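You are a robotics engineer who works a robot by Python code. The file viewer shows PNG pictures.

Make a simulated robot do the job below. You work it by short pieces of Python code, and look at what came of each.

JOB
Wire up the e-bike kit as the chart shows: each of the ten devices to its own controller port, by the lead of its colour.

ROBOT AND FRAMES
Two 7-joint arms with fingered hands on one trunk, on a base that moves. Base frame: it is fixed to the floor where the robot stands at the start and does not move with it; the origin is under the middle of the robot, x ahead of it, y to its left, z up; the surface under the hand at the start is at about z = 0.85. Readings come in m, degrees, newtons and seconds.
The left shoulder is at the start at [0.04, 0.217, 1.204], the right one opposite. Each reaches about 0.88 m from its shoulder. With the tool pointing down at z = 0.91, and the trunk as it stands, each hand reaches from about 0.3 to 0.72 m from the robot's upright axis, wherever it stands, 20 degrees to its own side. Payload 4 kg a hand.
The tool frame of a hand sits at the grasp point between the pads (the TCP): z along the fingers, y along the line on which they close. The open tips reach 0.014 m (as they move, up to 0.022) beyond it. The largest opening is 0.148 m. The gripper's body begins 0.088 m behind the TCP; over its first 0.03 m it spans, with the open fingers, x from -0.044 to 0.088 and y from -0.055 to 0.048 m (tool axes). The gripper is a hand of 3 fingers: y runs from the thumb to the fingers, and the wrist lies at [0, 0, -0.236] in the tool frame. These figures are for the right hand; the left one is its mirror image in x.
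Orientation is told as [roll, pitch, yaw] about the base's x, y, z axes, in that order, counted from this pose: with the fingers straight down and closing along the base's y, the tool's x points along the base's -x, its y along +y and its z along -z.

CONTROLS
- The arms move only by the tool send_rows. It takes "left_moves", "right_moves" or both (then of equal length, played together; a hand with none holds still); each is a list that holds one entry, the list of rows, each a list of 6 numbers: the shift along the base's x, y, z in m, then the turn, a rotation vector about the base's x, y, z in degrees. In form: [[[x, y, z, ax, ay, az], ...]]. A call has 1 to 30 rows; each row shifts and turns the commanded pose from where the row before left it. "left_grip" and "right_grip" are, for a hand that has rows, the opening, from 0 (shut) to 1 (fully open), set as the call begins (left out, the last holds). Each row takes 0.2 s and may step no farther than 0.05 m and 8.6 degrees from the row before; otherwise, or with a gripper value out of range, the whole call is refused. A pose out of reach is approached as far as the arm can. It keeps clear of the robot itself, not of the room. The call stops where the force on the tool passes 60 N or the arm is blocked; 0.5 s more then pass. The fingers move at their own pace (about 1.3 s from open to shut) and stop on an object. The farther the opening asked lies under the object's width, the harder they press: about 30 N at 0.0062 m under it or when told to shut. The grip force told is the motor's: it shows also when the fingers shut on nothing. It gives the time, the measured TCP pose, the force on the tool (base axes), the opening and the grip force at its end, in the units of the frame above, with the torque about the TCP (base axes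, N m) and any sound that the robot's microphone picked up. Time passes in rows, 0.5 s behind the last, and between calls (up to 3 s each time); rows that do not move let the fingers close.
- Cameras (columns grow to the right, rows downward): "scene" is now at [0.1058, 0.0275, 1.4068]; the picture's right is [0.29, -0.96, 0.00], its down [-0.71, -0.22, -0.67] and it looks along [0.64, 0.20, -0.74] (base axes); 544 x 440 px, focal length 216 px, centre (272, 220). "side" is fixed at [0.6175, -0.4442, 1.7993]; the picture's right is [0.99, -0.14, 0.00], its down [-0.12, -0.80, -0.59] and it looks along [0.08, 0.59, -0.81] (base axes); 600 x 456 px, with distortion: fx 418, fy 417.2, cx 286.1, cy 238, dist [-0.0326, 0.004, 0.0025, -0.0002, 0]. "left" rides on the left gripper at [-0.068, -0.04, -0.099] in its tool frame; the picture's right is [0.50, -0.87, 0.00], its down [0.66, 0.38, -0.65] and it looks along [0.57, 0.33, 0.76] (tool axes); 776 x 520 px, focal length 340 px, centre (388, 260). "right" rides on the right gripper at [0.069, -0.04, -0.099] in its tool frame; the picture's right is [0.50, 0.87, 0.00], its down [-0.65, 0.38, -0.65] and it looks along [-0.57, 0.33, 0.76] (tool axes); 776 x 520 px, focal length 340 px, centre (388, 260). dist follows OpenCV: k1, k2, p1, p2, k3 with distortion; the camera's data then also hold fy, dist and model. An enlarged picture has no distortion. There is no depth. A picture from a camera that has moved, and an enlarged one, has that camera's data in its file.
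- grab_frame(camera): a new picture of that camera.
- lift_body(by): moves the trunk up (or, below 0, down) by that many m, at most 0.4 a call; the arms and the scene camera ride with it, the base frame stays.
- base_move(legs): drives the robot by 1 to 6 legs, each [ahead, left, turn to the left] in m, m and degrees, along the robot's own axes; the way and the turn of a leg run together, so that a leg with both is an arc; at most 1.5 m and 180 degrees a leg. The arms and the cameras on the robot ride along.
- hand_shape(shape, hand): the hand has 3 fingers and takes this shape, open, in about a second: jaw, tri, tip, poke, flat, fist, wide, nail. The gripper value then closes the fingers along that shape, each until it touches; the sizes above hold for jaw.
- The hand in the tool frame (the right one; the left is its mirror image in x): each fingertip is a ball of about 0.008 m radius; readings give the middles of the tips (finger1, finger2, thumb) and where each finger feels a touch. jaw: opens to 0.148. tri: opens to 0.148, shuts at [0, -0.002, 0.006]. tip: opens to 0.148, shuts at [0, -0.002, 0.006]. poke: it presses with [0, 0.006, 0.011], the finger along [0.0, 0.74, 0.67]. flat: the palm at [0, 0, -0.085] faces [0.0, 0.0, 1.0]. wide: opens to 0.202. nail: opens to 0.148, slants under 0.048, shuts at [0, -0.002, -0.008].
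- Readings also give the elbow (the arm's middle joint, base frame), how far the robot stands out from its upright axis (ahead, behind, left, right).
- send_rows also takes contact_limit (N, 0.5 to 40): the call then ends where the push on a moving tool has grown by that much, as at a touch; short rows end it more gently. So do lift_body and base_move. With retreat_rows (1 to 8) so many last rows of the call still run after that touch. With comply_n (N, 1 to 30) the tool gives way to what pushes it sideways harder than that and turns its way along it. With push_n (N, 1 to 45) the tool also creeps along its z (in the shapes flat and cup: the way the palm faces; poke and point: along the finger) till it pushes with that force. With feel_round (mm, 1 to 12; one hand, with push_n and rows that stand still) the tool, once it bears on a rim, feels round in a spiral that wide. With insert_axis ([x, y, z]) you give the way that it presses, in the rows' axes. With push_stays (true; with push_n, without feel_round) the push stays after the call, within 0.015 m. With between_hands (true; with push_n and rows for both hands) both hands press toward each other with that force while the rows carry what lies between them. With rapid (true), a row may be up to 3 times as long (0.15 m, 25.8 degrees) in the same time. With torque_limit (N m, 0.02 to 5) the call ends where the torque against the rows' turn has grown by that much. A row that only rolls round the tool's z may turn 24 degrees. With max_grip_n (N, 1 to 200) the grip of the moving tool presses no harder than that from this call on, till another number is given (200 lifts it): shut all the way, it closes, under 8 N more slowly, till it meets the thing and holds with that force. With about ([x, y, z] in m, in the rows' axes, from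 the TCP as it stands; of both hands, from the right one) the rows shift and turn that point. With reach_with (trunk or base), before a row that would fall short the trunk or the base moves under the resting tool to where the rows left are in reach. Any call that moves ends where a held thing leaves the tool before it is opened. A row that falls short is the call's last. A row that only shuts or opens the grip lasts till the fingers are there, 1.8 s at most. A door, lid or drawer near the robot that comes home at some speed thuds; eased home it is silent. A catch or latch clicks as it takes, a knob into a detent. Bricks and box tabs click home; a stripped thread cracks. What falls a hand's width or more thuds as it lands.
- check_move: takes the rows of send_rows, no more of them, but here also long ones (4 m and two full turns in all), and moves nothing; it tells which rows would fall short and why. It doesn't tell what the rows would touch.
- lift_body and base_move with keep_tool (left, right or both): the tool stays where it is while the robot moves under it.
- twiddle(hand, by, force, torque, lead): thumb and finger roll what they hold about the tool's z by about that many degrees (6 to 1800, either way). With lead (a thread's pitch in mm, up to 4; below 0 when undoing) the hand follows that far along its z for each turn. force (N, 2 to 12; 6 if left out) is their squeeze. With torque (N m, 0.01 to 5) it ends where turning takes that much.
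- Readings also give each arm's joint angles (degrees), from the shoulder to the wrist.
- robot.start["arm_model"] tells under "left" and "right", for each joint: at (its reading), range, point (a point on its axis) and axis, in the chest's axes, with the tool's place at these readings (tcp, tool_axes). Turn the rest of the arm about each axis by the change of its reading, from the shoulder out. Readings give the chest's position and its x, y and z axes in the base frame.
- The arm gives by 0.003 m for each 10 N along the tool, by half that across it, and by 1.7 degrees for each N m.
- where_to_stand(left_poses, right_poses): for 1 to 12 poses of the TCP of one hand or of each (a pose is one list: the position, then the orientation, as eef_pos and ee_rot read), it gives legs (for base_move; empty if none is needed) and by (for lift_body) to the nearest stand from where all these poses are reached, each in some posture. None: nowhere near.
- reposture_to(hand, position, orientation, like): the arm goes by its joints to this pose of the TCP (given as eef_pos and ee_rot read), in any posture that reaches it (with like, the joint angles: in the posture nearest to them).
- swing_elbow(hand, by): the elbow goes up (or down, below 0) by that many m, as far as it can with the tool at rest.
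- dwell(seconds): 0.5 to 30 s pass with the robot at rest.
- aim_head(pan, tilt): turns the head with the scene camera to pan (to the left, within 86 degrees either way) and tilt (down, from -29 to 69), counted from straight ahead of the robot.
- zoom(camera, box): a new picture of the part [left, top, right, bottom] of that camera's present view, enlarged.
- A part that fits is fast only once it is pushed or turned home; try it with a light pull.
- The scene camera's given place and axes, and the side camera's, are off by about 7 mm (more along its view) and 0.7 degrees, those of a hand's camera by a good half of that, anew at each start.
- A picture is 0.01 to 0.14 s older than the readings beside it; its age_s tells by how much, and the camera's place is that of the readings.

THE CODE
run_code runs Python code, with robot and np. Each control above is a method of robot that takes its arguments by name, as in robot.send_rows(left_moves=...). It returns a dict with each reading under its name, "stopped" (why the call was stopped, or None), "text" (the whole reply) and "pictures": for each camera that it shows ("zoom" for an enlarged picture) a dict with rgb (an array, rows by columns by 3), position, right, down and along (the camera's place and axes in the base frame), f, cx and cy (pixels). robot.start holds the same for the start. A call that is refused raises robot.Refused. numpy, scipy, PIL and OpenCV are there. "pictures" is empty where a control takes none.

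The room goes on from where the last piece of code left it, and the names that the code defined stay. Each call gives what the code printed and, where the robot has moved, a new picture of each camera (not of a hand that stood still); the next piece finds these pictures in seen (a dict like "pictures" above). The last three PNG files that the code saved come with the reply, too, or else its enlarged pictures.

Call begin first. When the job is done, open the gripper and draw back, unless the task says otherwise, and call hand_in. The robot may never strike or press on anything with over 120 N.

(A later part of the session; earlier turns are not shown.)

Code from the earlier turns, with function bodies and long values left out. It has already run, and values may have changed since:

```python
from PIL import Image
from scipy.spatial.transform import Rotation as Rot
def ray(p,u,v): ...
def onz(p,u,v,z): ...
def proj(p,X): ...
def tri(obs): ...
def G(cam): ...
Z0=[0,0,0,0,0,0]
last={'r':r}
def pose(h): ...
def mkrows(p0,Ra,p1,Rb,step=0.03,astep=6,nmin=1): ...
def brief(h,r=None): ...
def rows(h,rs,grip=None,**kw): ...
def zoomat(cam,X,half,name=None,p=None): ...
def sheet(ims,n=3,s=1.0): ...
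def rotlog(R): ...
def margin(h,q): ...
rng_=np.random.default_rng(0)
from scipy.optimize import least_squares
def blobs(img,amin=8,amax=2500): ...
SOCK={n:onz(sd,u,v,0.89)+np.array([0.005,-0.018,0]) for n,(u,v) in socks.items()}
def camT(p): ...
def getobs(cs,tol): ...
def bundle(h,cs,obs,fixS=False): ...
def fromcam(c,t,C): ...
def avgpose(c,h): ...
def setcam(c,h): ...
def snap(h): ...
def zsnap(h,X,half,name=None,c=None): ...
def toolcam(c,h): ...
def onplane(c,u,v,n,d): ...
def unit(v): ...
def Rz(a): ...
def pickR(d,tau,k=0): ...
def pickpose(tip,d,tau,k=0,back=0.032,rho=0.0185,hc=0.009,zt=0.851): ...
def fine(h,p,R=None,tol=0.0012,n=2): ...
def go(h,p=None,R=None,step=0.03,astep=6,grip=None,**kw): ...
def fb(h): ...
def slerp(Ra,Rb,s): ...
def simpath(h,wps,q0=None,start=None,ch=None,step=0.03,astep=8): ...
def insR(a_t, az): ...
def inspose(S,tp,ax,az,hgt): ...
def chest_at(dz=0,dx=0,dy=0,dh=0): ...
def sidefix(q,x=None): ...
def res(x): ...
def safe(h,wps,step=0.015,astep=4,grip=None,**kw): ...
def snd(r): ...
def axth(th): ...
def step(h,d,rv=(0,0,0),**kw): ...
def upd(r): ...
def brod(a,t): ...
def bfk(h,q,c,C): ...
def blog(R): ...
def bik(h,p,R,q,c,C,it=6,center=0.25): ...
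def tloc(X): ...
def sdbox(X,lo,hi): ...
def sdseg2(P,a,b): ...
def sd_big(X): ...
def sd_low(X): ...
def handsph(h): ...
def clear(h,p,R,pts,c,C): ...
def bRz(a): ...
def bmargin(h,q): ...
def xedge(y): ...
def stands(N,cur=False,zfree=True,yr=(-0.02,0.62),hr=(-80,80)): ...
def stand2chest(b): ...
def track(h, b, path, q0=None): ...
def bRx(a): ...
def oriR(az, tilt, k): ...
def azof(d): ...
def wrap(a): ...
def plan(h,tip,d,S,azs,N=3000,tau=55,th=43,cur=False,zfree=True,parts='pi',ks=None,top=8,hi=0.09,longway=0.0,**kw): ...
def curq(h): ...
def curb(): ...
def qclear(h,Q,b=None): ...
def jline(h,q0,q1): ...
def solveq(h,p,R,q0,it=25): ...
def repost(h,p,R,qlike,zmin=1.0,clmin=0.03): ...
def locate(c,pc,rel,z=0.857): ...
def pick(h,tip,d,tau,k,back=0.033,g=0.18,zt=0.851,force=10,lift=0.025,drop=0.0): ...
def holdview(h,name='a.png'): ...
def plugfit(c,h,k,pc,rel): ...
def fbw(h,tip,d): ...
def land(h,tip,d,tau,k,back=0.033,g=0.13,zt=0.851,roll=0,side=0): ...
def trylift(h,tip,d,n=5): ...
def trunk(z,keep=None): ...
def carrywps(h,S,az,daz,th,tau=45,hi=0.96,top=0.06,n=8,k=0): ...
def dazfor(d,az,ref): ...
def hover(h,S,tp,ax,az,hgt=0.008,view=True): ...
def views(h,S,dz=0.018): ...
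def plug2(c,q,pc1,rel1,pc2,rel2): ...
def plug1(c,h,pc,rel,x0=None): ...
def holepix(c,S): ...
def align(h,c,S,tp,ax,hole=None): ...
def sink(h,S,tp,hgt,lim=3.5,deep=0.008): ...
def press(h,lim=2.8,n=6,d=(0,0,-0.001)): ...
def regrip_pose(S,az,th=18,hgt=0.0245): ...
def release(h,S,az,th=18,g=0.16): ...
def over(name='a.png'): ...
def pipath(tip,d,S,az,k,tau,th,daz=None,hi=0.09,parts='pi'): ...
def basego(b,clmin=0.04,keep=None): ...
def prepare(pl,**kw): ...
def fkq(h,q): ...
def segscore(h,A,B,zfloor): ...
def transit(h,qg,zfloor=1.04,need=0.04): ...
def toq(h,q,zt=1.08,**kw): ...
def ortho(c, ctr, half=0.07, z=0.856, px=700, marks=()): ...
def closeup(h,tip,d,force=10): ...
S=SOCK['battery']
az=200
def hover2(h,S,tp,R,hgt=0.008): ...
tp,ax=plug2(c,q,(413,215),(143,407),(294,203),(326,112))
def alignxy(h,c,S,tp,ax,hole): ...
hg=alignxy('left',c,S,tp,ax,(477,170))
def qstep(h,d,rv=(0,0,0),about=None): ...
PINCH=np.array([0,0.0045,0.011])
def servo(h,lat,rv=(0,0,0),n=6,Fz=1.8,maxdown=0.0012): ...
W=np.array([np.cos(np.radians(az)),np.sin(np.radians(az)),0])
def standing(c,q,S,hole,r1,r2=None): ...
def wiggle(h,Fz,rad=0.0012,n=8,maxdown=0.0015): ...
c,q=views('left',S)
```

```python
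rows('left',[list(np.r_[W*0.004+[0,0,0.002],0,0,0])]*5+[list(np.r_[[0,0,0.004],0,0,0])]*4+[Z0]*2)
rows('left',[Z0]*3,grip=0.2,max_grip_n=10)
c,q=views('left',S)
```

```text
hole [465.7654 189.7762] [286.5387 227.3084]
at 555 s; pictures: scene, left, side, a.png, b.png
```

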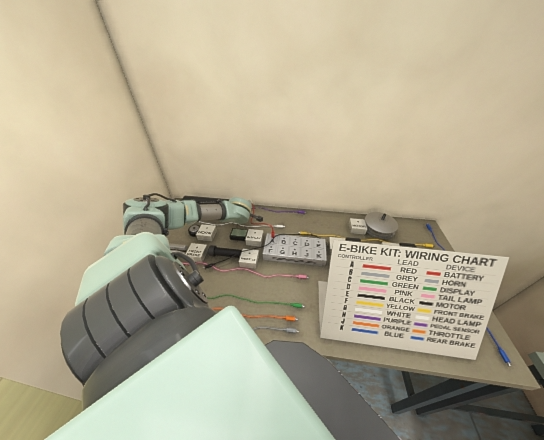

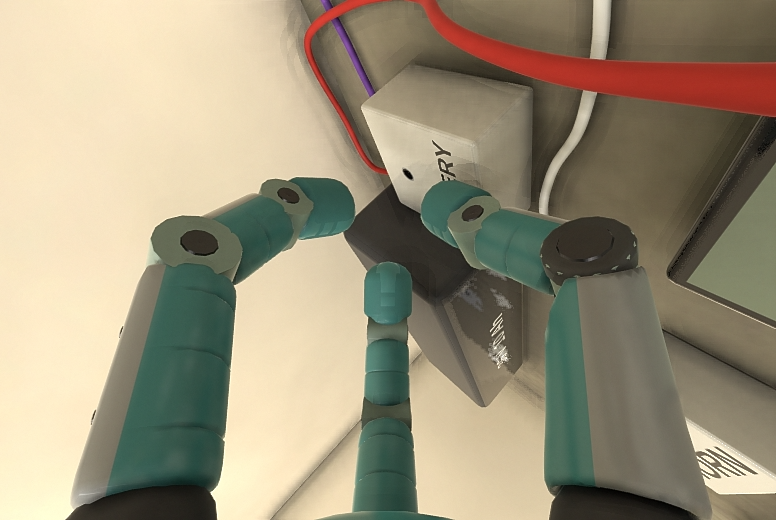

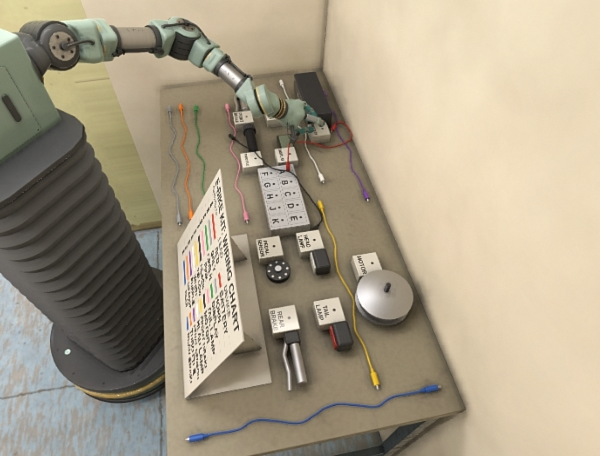

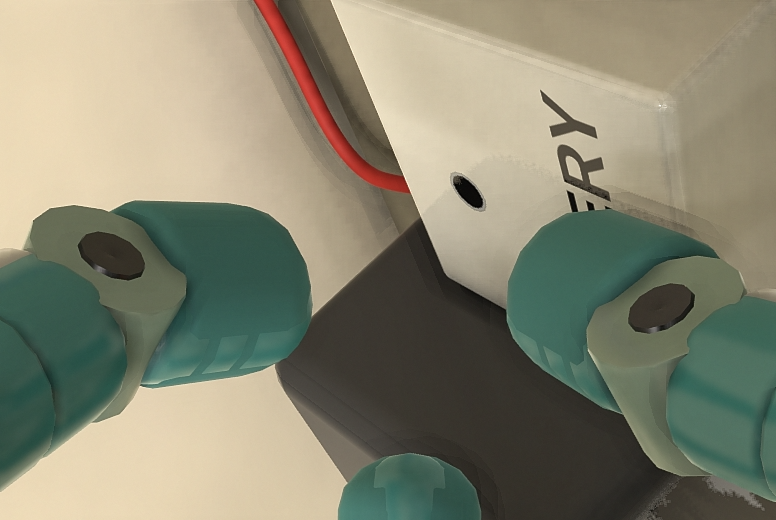

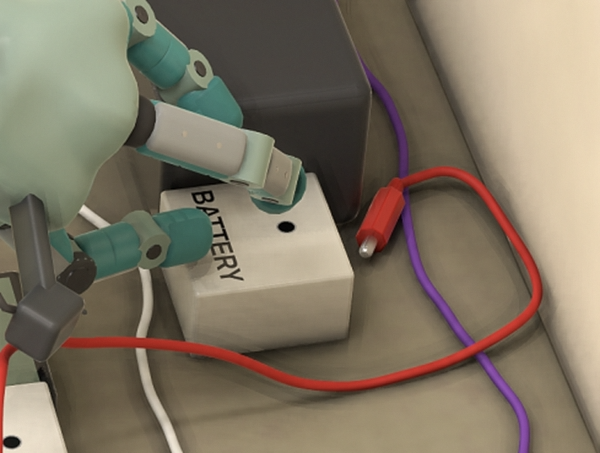

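```python
P0,Ra=pose('left')
safe('left',[(P0+[-0.03,0,0.08],Ra),([0.80,0.62,1.06],oriR(200,30,0)[0])],step=0.015);rows('left',[Z0]*3,grip=1.0);brief('left')
X=np.array([0.85,0.54,0.9])
q=sidefix(zoomat('side',X,55,'b.png'));c=snap('left');qs=zoomat('scene',X,60,'a.png')
```

```text
left t 559.4 pos [0.7998, 0.6186, 1.0587] rot [30.1, 0.2, -70.1] F [-0.1, -0.5, -0.3] gap 0.1481 gf 0.0 stop None
at 559 s; pictures: scene, left, side, b.png, a.png
```

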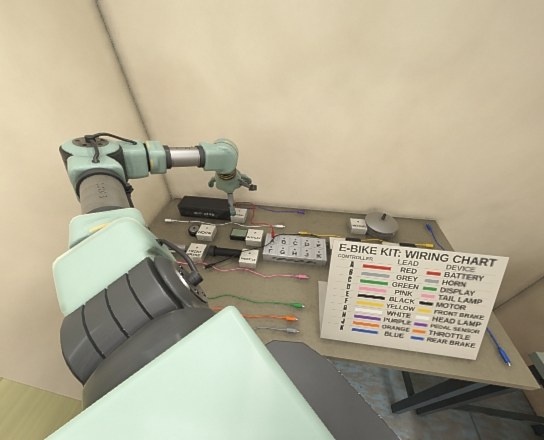

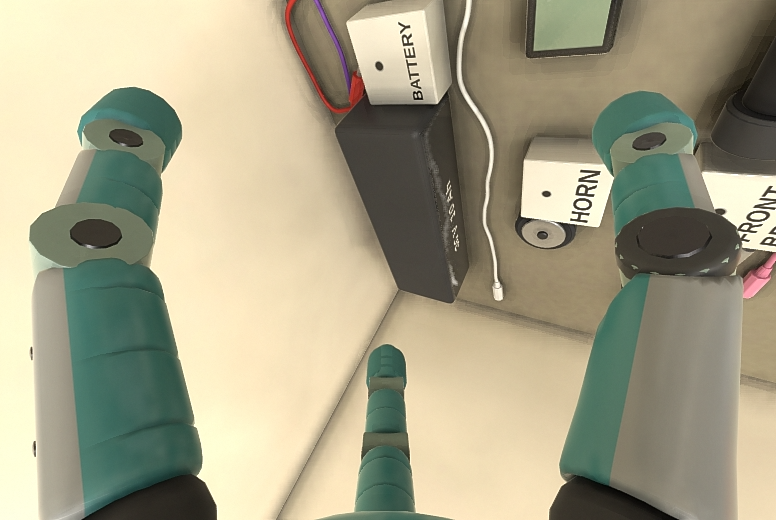

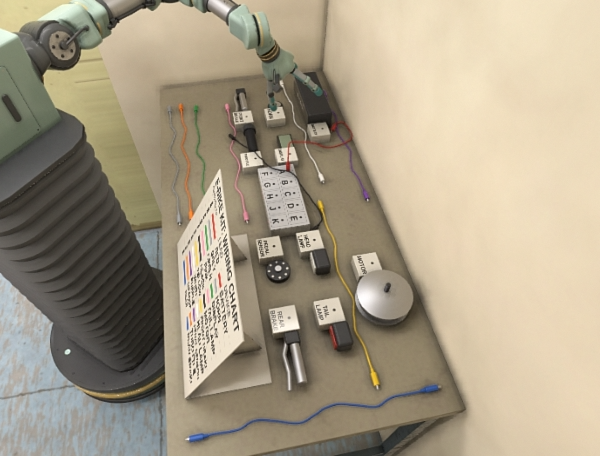

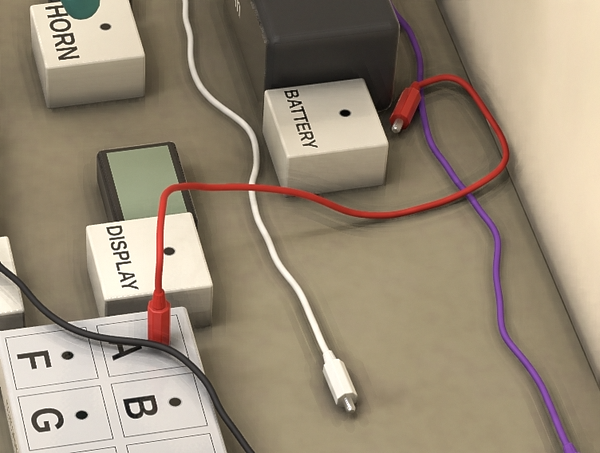

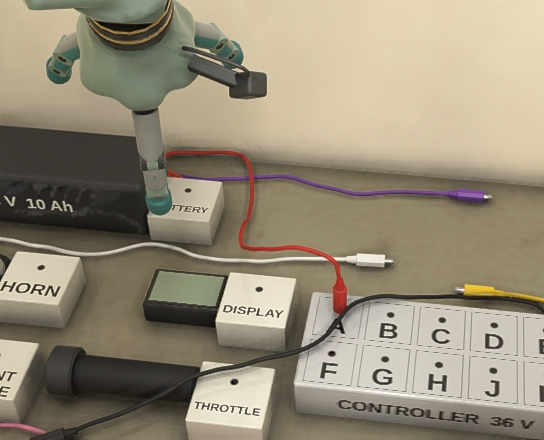

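```python
def fixcam(q,pts):
    def mk(x):
        d=dict(q);Q=Rot.from_rotvec(x[3:]).as_matrix();d['position']=q['position']+x[:3]
        for k in ['right','down','along']: d[k]=Q@q[k]
        return d
    f=lambda x:np.r_[np.ravel([proj(mk(x),SOCK[n])-[u,v] for n,u,v in pts]),x[:3]/0.006,x[3:]/0.012]
    x=least_squares(f,np.zeros(6),x_scale=0.01).x;print('fixcam',x,np.abs(f(x)[:-6]).max().round(1));return mk(x)
def cable3d(c1,pts1,c2,poly2):
    poly2=np.array(poly2,float);D=np.vstack([np.linspace(poly2[i],poly2[i+1],30) for i in range(len(poly2)-1)]);out=[]
    for u,v in pts1:
        res_=[tri([(c1,u,v),(c2,*p)]) for p in D];res_=[r_ for r_ in res_ if 0.845<r_[0][2]<1.2]
        X,e=min(res_,key=lambda r_:r_[1][0]);out.append(X);print((u,v),X,e)
    return np.array(out)
qs2=fixcam(qs,[('battery',188,190.5),('horn',40,266),('display',257,289),('throttle',234,382),('B',390,315),('D',493,324),('F',331,354),('J',498,366)])
CB=cable3d(q,[(160,250),(163,200),(180,187),(215,187),(252,187),(300,194),(355,213),(420,207)],qs2,[(340,282),(335,265),(320,254),(295,250),(260,249),(245,246),(241,235),(249,205),(251,175),(247,157)])
```

```text
fixcam [-0.0054 -0.0022  0.0009  0.0013 -0.0011 -0.0142] 3.4
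(160, 250) [0.7579 0.4611 0.9492] [0.0001, 0.0001]
(163, 200) [0.7663 0.505  0.9448] [0.0001, 0.0001]
(180, 187) [0.7802 0.5309 0.9299] [0.0, 0.0]
(215, 187) [0.8035 0.5472 0.9128] [0.0, 0.0]
(252, 187) [0.8272 0.5558 0.902 ] [0.0001, 0.0001]
(300, 194) [0.8578 0.5616 0.8876] [0.0001, 0.0001]
(355, 213) [0.8953 0.5715 0.8589] [0.0001, 0.0001]
(420, 207) [0.9378 0.5778 0.8522] [0.0002, 0.0002]
at 559 s; pictures: none, as the robot has not moved
```

```python
def densify(wps,step=0.05,astep=15):
    out=[wps[0]]
    for (P0,Ra),(P1,Rb) in zip(wps[:-1],wps[1:]):
        P0=np.array(P0,float);P1=np.array(P1,float)
        n=int(max(1,np.ceil(np.linalg.norm(P1-P0)/step),np.ceil(np.degrees(np.linalg.norm(rotlog(Rb@Ra.T)))/astep)))
        out+=[(P0+(P1-P0)*i/n,slerp(Ra,Rb,i/n)) for i in range(1,n+1)]
    return out
def planw(h,wps,N=1500,cur=False,zfree=True,top=5,ks=(0,),**kw):
    b=stands(N,cur,zfree,**kw);k=rng_.choice(np.array(ks,float),N);RK=bRz(k)
    path=[(np.tile(np.array(p,float),(N,1)),R@RK) for p,R in densify(wps)]
    sc,mg,cl,QS=track(h,b,path);out=[];print(h,'feasible',(sc>0).sum())
    for i in np.argsort(-sc)[:top]:
        if sc[i]<=0: break
        out.append(dict(h=h,b=b[i],k=k[i],Q=QS[i]));print(len(out)-1,'b',b[i].round(2),'k',k[i],'mg',round(mg[i]),'cl',round(cl[i],3),QS[i,0].round(0),QS[i,-1].round(0))
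    return out
O=lambda az,t,k=0:oriR(az,t,k)[0]
wps=[([0.83,0.556,0.98],O(20,-38)),([0.83,0.556,0.90],O(20,-38)),([0.85,0.60,1.05],O(45,-38)),([0.84,0.86,1.08],O(77,-38)),([0.895,0.633,1.0],O(20,-15)),([0.897,0.633,0.92],O(20,-15))]
o=planw('left',wps,cur=True,ks=(0,120,240));o2=planw('left',wps,N=4000,ks=(0,120,240));print(curq('left'))
```

```text
left feasible 718
0 b [  0.06   0.34 -39.5    1.21] k 0.0 mg 29 cl 0.069 [ 48.  83. -52. 100.  76. -95. -72.] [  64.   67.  -54.   41.   94.  -92. -121.]
1 b [  0.06   0.34 -39.5    1.21] k 0.0 mg 29 cl 0.069 [  21.   74.  -14.  100.   75. -107.  -76.] [  60.   66.  -45.   41.   90.  -95. -121.]
2 b [  0.06   0.34 -39.5    1.21] k 0.0 mg 29 cl 0.069 [ 62.  84. -68. 100.  76. -92. -71.] [  66.   67.  -58.   41.   96.  -91. -122.]
3 b [  0.06   0.34 -39.5    1.21] k 0.0 mg 29 cl 0.069 [  19.   71.   -8.  100.   74. -110.  -77.] [  60.   65.  -44.   41.   90.  -95. -121.]
4 b [  0.06   0.34 -39.5    1.21] k 0.0 mg 29 cl 0.069 [ 51.  83. -54. 100.  76. -95. -72.] [  64.   67.  -55.   41.   95.  -93. -121.]
left feasible 238
0 b [  0.07   0.46 -50.77   1.29] k 0.0 mg 42 cl 0.069 [ 63.  84. -85. 102.  69. -88. -51.] [  49.   76.  -65.   54.   99.  -74. -108.]
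1 b [  0.06   0.58 -52.62   1.32] k 0.0 mg 38 cl 0.069 [  54.   68.  -70.   93.   70. -101.  -45.] [ 54.  65. -66.  50.  93. -78. -97.]
2 b [  0.05   0.49 -47.34   1.26] k 0.0 mg 38 cl 0.069 [ 71.  75. -85.  98.  74. -97. -52.] [  62.   67.  -69.   50.   97.  -83. -104.]
3 b [  0.06   0.39 -58.37   1.28] k 0.0 mg 37 cl 0.069 [ 64. 104. -95. 104.  64. -71. -58.] [  54.   90.  -92.   50.  122.  -58. -128.]
4 b [  0.07   0.41 -40.11   1.25] k 0.0 mg 37 cl 0.069 [ 74.  76. -87. 101.  73. -93. -59.] [  64.   66.  -67.   49.   97.  -85. -111.]
[ 15.4  93.1 -28.5  99.   83.2 -79.3  99. ]
at 559 s; pictures: none, as the robot has not moved
```

```python
pl=o[0];rows('left',[Z0]*3,grip=0.3)
prepare(pl)
Gc=np.array([0.832,0.557,0.900]);Rg=O(15,-40);Pg=Gc-Rg@np.array([0,-0.002,0.006])
safe('left',[(Pg+[0,0,0.08],Rg),(Pg+[0,0,0.03],Rg)]);brief('left');print(curq('left'))
c=zsnap('left',Gc,170,'a.png');q=sidefix(zoomat('side',Gc,55,'b.png'))
print([proj(c,x).round(0) for x in CB[3:7]])
```

```text
trunk [0.0635, 0.3461, 1.3327] None
transit score 0.081 [[49.0, 83.0, -53.0, 100.0, 76.0, -95.0, -72.0]]
trunk [0.0635, 0.345, 1.2083] None
left t 572.9 pos [0.8272, 0.555, 0.9316] rot [-40.0, 0.0, 104.7] F [0.0, -0.5, 0.0] gap 0.043 gf 0.1 stop None
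[ 41.5  82.8 -53.5 101.1  65.7 -82.9 -73.7]
[array([314., 400.]), array([377., 280.]), array([451., 177.]), array([492.,  69.])]
at 573 s; pictures: scene, right, left, side, a.png, b.png
```

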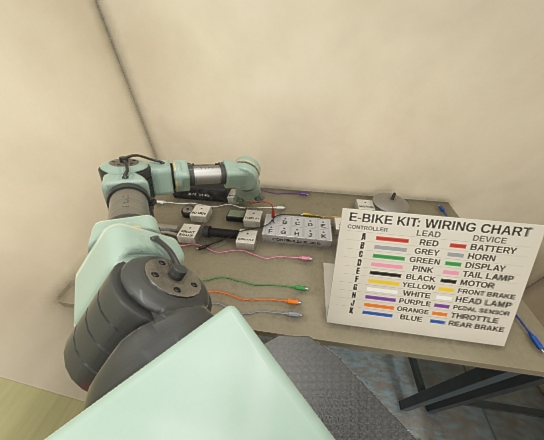

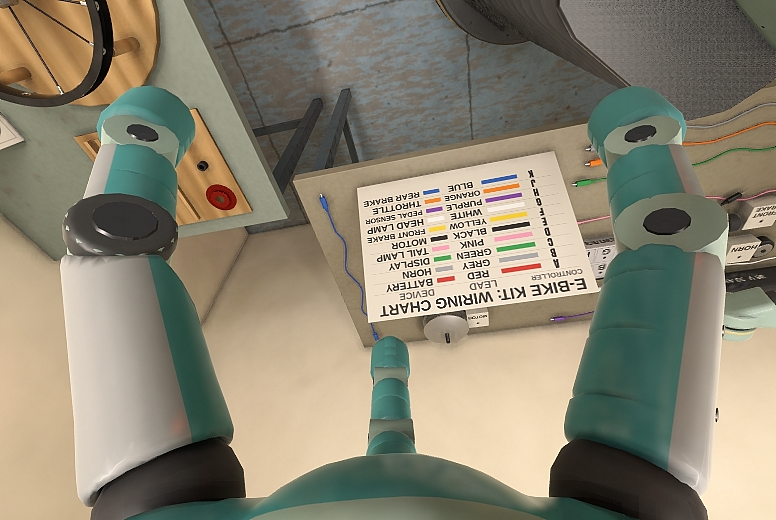

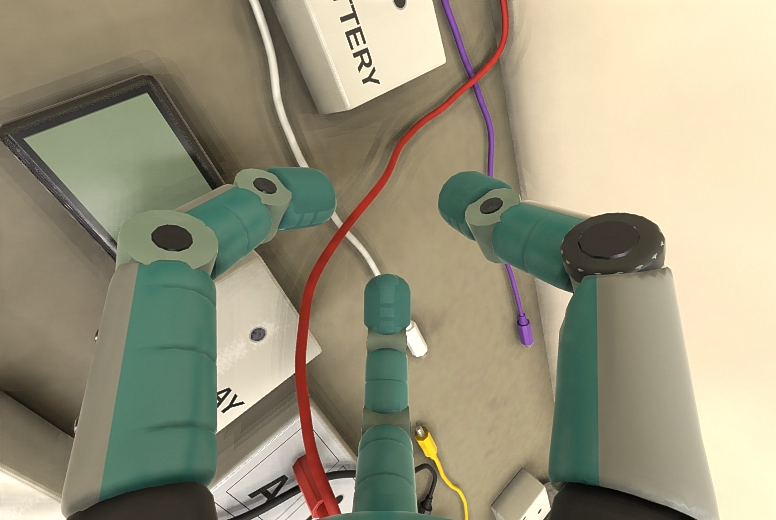

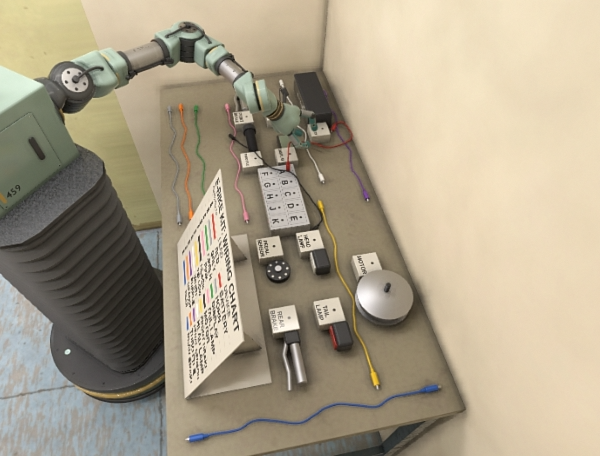

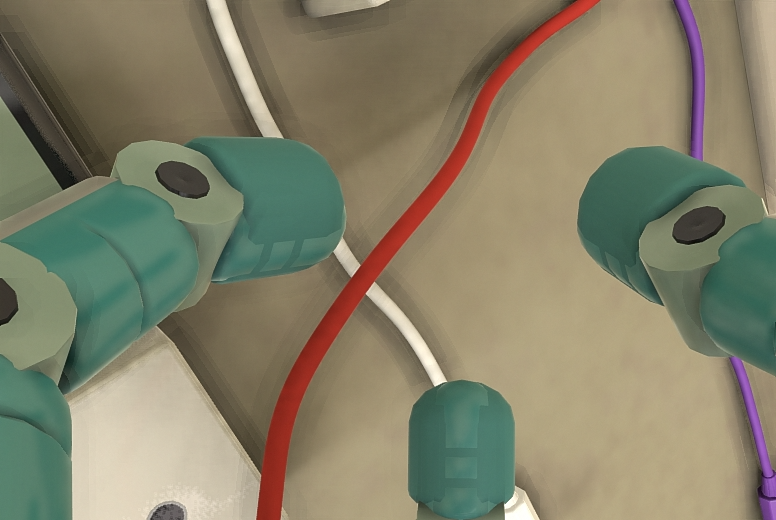

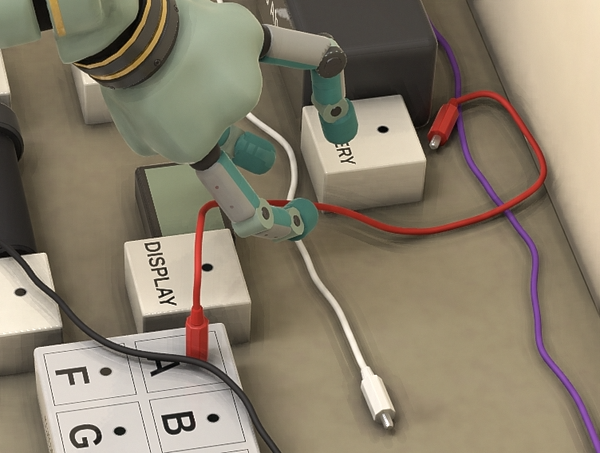

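```python
rows('left',[[0,0,-0.004,0,0,0]]*8+[Z0],contact_limit=3);brief('left')
c1=holdview('left',None)
for g in [0.2,0.12,0.05]:
    rows('left',[Z0]*3,grip=g,max_grip_n=5);fb('left')
c=holdview('left',None);Image.fromarray(sheet([c1['rgb'],c['rgb']],2)).save('a.png')
q=sidefix(zoomat('side',Gc,45,'b.png'))
```

```text
left t 575.0 pos [0.8264, 0.5553, 0.8989] rot [-40.0, 0.0, 104.7] F [-0.1, -0.2, -0.3] gap 0.043 gf 0.0 stop None
  gap 0.0296 gf 0.1 F [-0.8, -0.5, -0.5] tips [[-0.0185, 0.0107, 0.0061], [0.019, 0.0116, 0.0066], [0.0002, -0.022, 0.0066]] touch None
  gap 0.0171 gf 0.0 F [0.5, -0.9, 0.1] tips [[-0.0139, 0.0086, 0.0056], [0.0147, 0.0083, 0.006], [-0.0003, -0.0177, 0.0058]] touch None
  gap 0.0097 gf 4.8 F [0.1, -0.5, 0.0] tips [[-0.008, 0.0034, 0.0047], [0.0078, 0.0038, 0.0049], [0.0003, -0.0094, 0.0043]] touch None
at 579 s; pictures: scene, left, side, a.png, b.png
```

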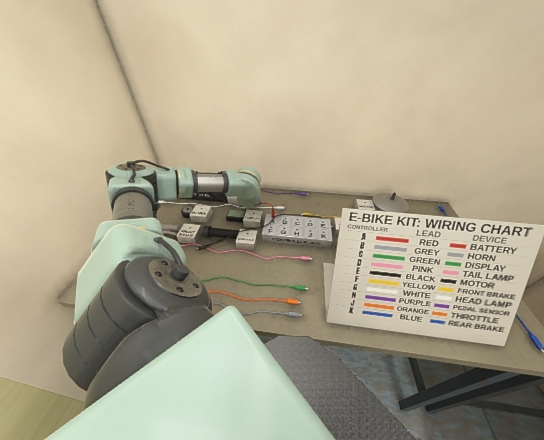

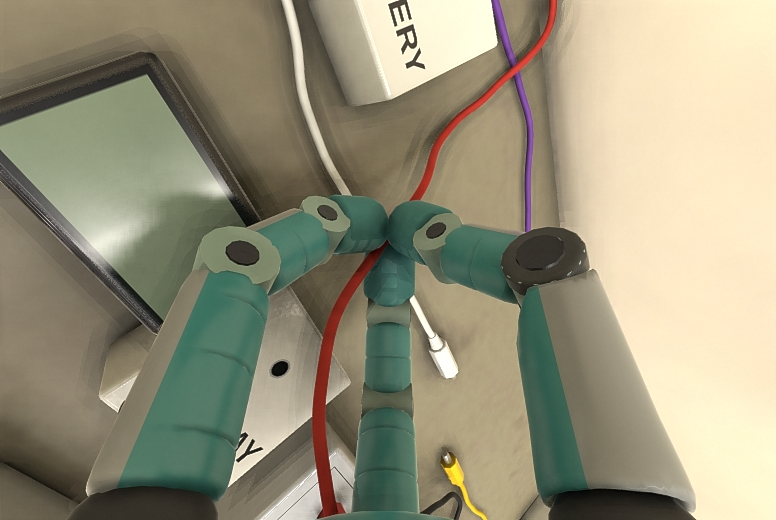

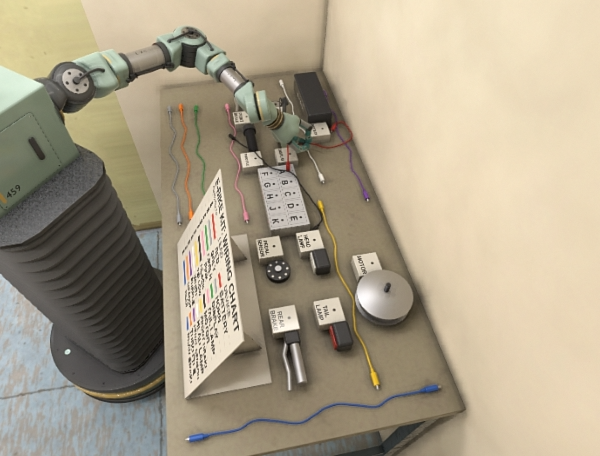

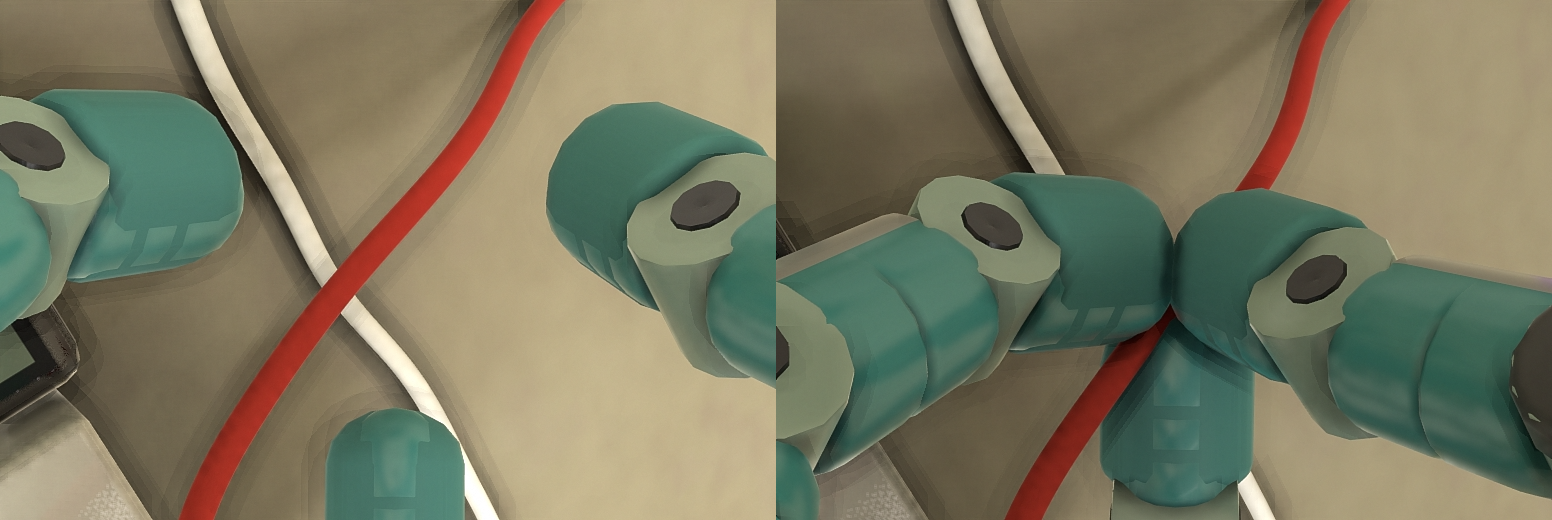

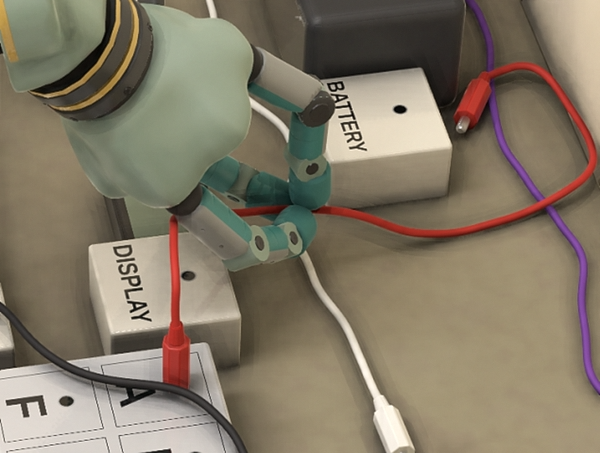

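```python
rows('left',[Z0]*3,grip=0.05,max_grip_n=1);fb('left')
P0,Ra=pose('left')
r=rows('left',mkrows(P0,Ra,[0.85,0.59,0.99],O(35,-38),0.006,3)+[Z0]*3,contact_limit=3);brief('left');fb('left');print(r.get('left_mean force'))
c=holdview('left');q=sidefix(zoomat('side',Gc+[0.03,0,0.03],65,'b.png'))
```

```text
STOP stopped in row 3 (left hand): the held thing left the tool; the commanded pose is now the measured one
  gap 0.0082 gf 0.1 F [1.0, -0.6, 0.3] tips [[-0.0112, 0.0066, 0.0061], [0.0106, 0.0071, 0.0062], [0.0007, -0.0118, 0.0061]] touch None
left t 584.6 pos [0.8509, 0.5893, 0.99] rot [-38.1, 0.2, 125.1] F [0.8, 0.2, 0.2] gap 0.0074 gf 0.1 stop None
  gap 0.0074 gf 0.1 F [0.8, 0.2, 0.2] tips [[-0.011, 0.0056, 0.0067], [0.0096, 0.0051, 0.0059], [0.0007, -0.0118, 0.0061]] touch None
[0.25, 0.34, 0.15]
at 585 s; pictures: scene, left, side, a.png, b.png
```

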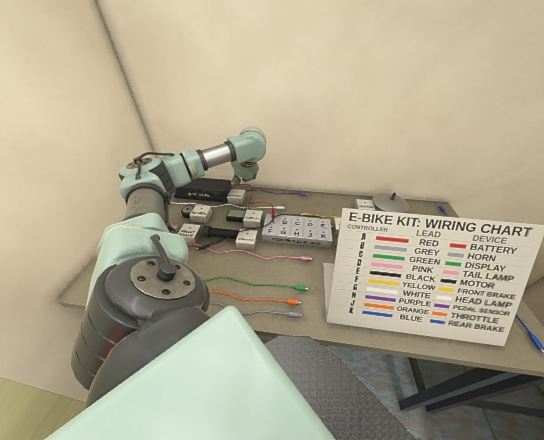

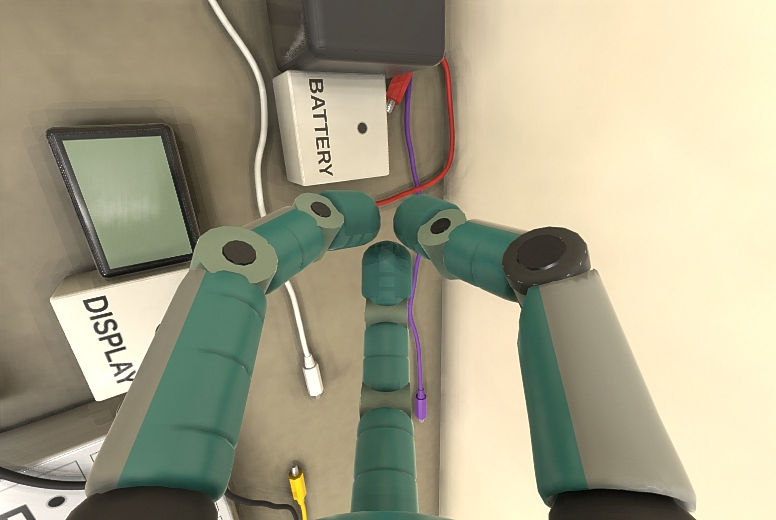

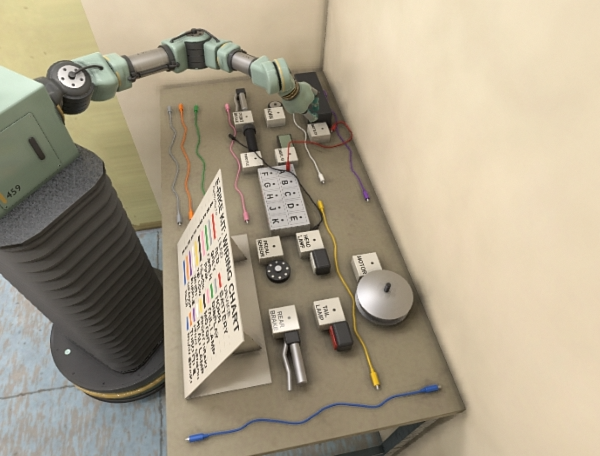

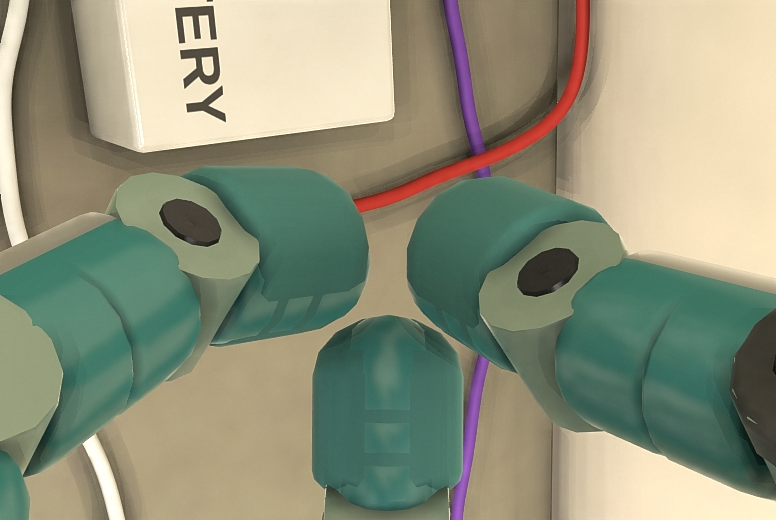

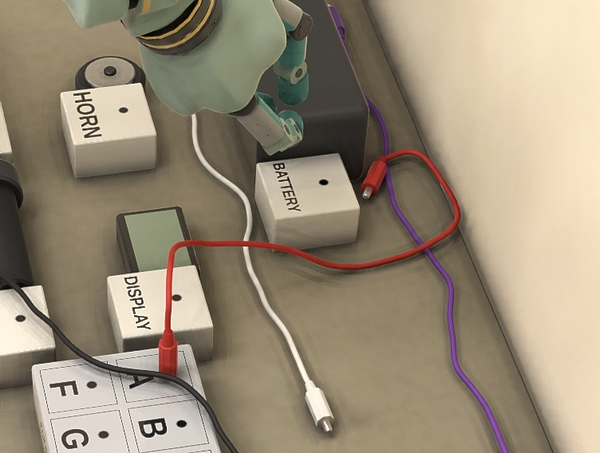

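```python
rows('left',[Z0]*2,grip=0.3)
safe('left',[(Pg+[0,0,0.06],Rg),(Pg+[0,0,0.02],Rg)]);rows('left',[[0,0,-0.004,0,0,0]]*6+[Z0],contact_limit=3);brief('left')
rows('left',[Z0]*3,grip=0.12);rows('left',[Z0]*6,grip=0,max_grip_n=2);fb('left')
P0,Ra=pose('left')
r=rows('left',mkrows(P0,Ra,[0.84,0.57,0.95],O(25,-39),0.006,3)+[Z0]*3,contact_limit=3);brief('left');fb('left');print(r.get('left_mean force'))
c=holdview('left');q=sidefix(zoomat('side',Gc+[0.03,0,0.03],65,'b.png'))
```

```text
left t 589.7 pos [0.8258, 0.5564, 0.902] rot [-39.9, -0.2, 105.0] F [0.1, 0.6, 0.2] gap 0.044 gf 0.1 stop None
  gap 0.0 gf 1.5 F [0.1, -0.1, 0.1] tips [[-0.0085, 0.0057, 0.0086], [0.0079, 0.0047, 0.0094], [-0.0004, -0.0048, 0.0082]] touch None
left t 596.3 pos [0.8401, 0.5682, 0.9478] rot [-39.1, 0.1, 114.7] F [0.3, -0.6, 0.8] gap 0.0 gf 1.6 stop None
  gap 0.0 gf 1.6 F [0.3, -0.6, 0.8] tips [[-0.0085, 0.0057, 0.0086], [0.0079, 0.0047, 0.0094], [-0.0004, -0.0048, 0.0082]] touch None
[-0.08, 0.11, -0.01]
at 596 s; pictures: scene, left, side, a.png, b.png
```

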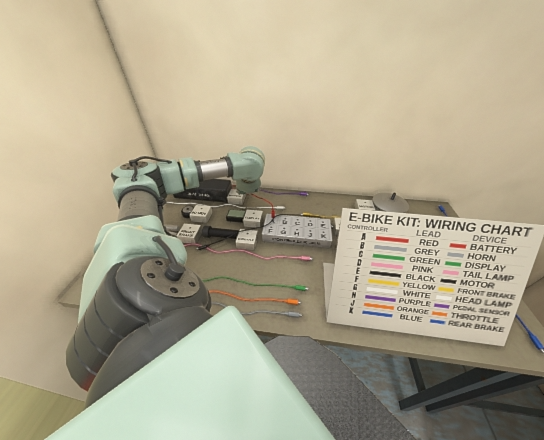

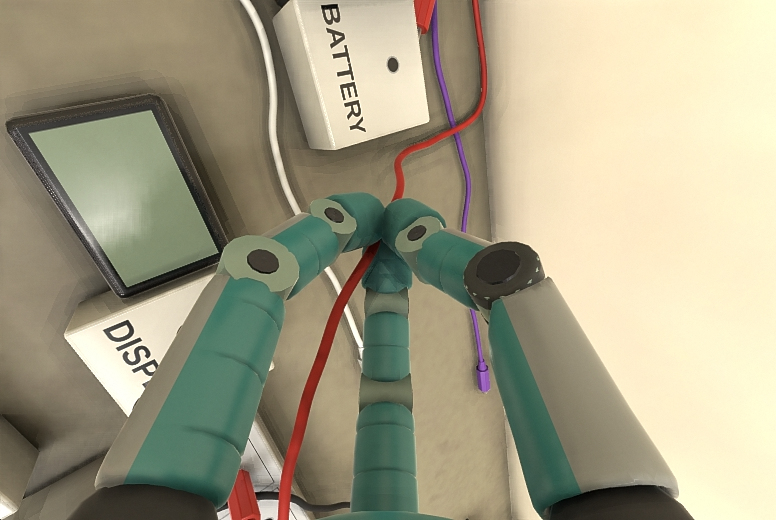

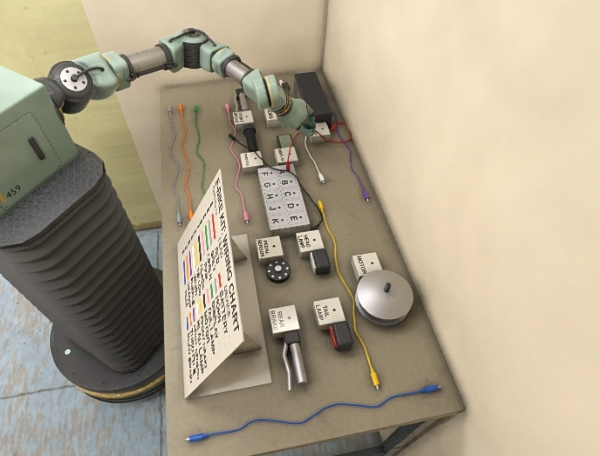

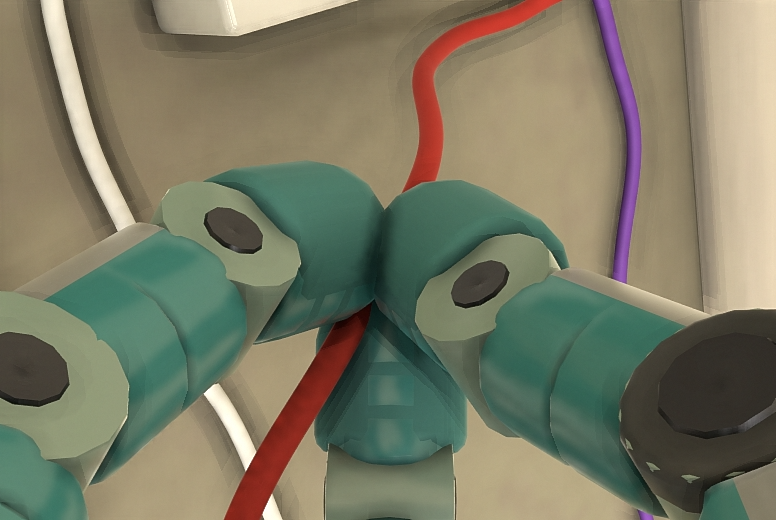

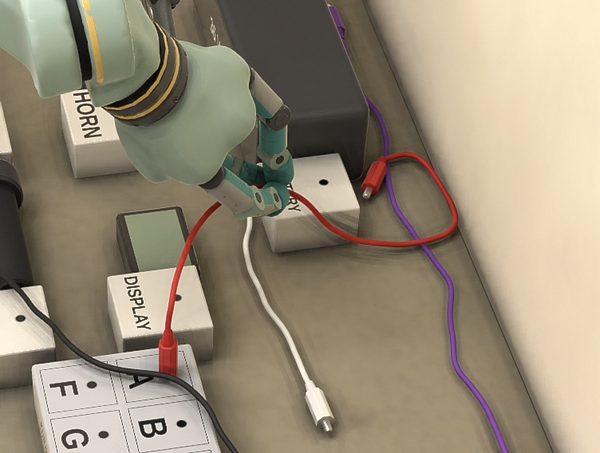

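```python
def slide(h,p,R,lim=2.5,step=0.006):
    P0,Ra=pose(h);t=robot.check_move(**{h+'_moves':[mkrows(P0,Ra,p,R,0.05,15)]})['text']
    if not t.startswith('every'): raise Exception(t)
    r=rows(h,mkrows(P0,Ra,p,R,step,3)+[Z0]*3,contact_limit=lim);brief(h);print('   meanF',r.get(h+'_mean force'),r[h+'_fingertips'],r.get(h+'_touch'));return r['stopped']
st=slide('left',[0.86,0.60,1.05],O(45,-42))
q1=sidefix(zoomat('side',[0.86,0.6,0.98],80))
if not st: st=slide('left',[0.86,0.70,1.12],O(62,-45))
q2=sidefix(zoomat('side',[0.86,0.62,1.0],80));Image.fromarray(sheet([q1['rgb'],q2['rgb']],2)).save('b.png')
c=holdview('left')
```

```text
STOP stopped in row 11 (left hand): the force on the tool changed by as much as was asked; the commanded pose now lies on the row's line, as far along as the tool got
left t 599.5 pos [0.8496, 0.5846, 0.9992] rot [-40.2, -0.1, 125.3] F [-0.6, -1.4, -0.5] gap 0.0 gf 2.3 stop stopped in row 11 (left hand): the force on the tool changed by as much as was asked; the commanded pose now lies on the row's line, as far along as the tool got
   meanF None [[-0.0085, 0.0057, 0.0086], [0.0063, 0.0041, 0.0085], [-0.0004, -0.0048, 0.0082]] None
at 600 s; pictures: scene, left, side, b.png, a.png
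```

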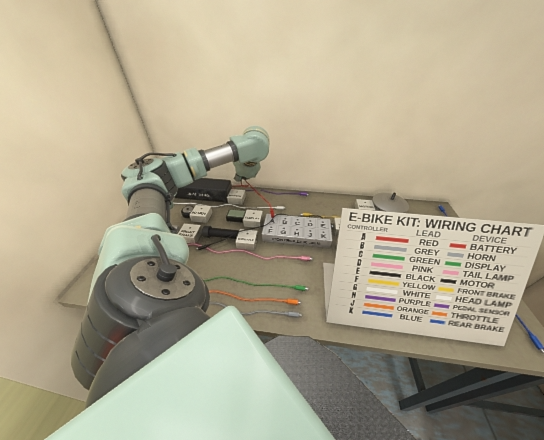

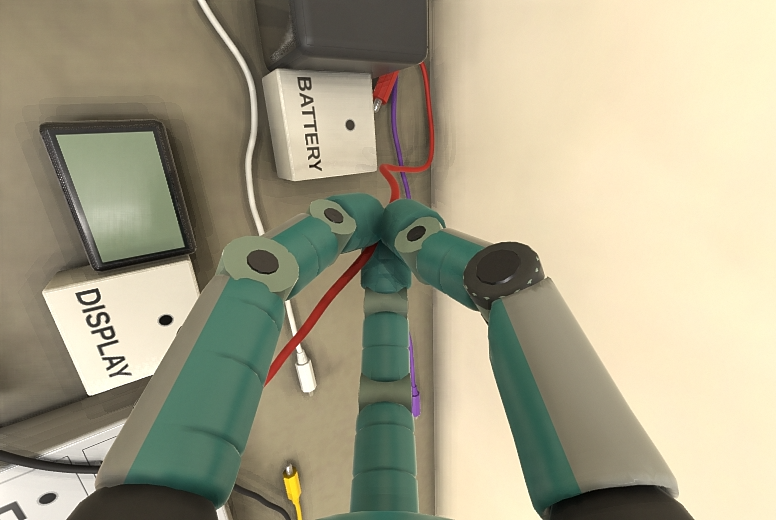

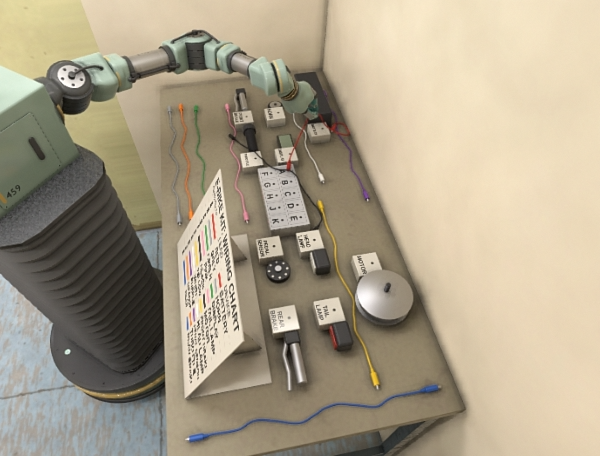

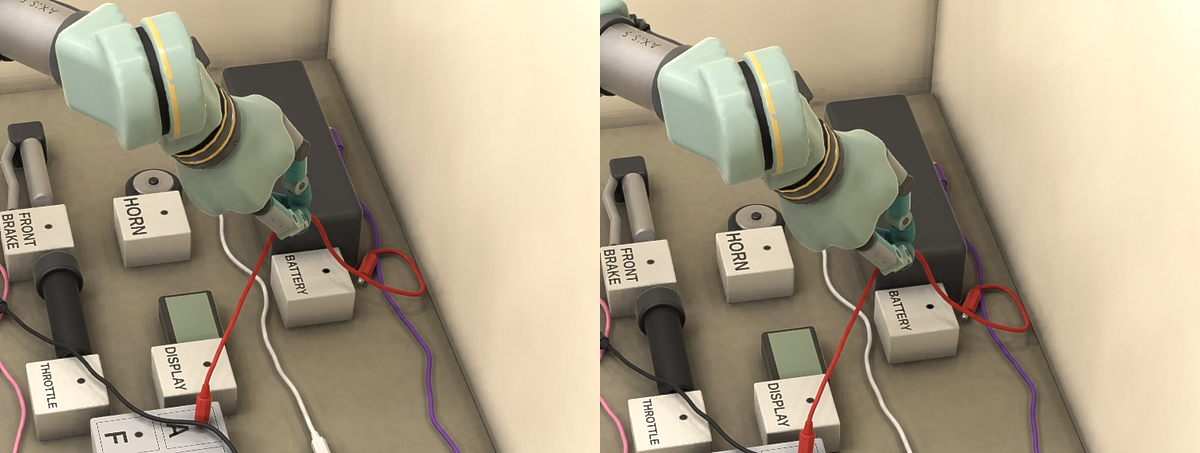

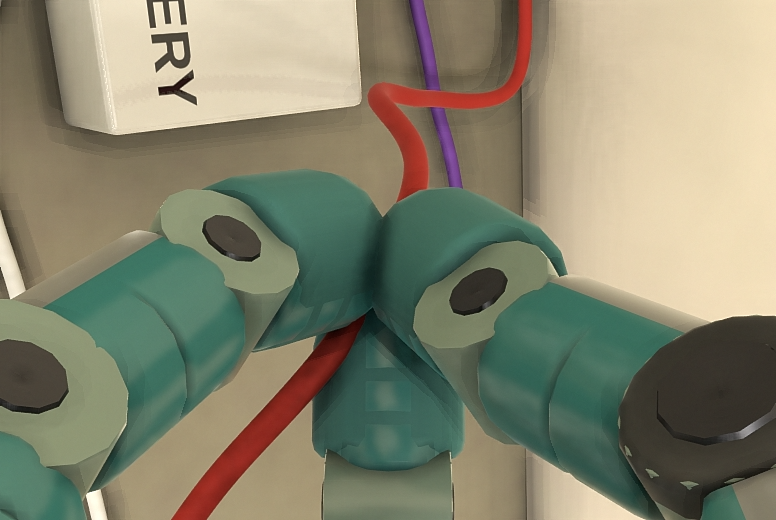

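```python
safe('left',[([0.848,0.578,0.985],O(52,-62))],step=0.006,astep=3)
rows('left',[Z0]*3,grip=0.027,max_grip_n=1);fb('left')
c1=holdview('left',None)
st=slide('left',[0.865,0.62,1.01],O(56,-62),lim=3)
c=holdview('left',None);Image.fromarray(sheet([c1['rgb'],c['rgb']],2)).save('a.png')
q2=sidefix(zoomat('side',[0.86,0.6,0.95],80,'b.png'))
```

```text
gap 0.0047 gf 0.0 F [-0.1, -0.2, 0.4] tips [[-0.0087, 0.0051, 0.0059], [0.009, 0.0051, 0.0061], [0.0, -0.0105, 0.0063]] touch None
STOP stopped in row 5 (left hand): the force on the tool changed by as much as was asked; the commanded pose now lies on the row's line, as far along as the tool got
left t 605.6 pos [0.8518, 0.5904, 0.9917] rot [-61.8, 0.1, 143.7] F [-1.0, -0.9, -0.5] gap 0.0041 gf 0.0 stop stopped in row 5 (left hand): the force on the tool changed by as much as was asked; the commanded pose now lies on the row's line, as far along as the tool got
   meanF None [[-0.0087, 0.0051, 0.0059], [0.009, 0.0051, 0.0061], [0.0, -0.0105, 0.0063]] None
at 606 s; pictures: scene, left, side, a.png, b.png
```

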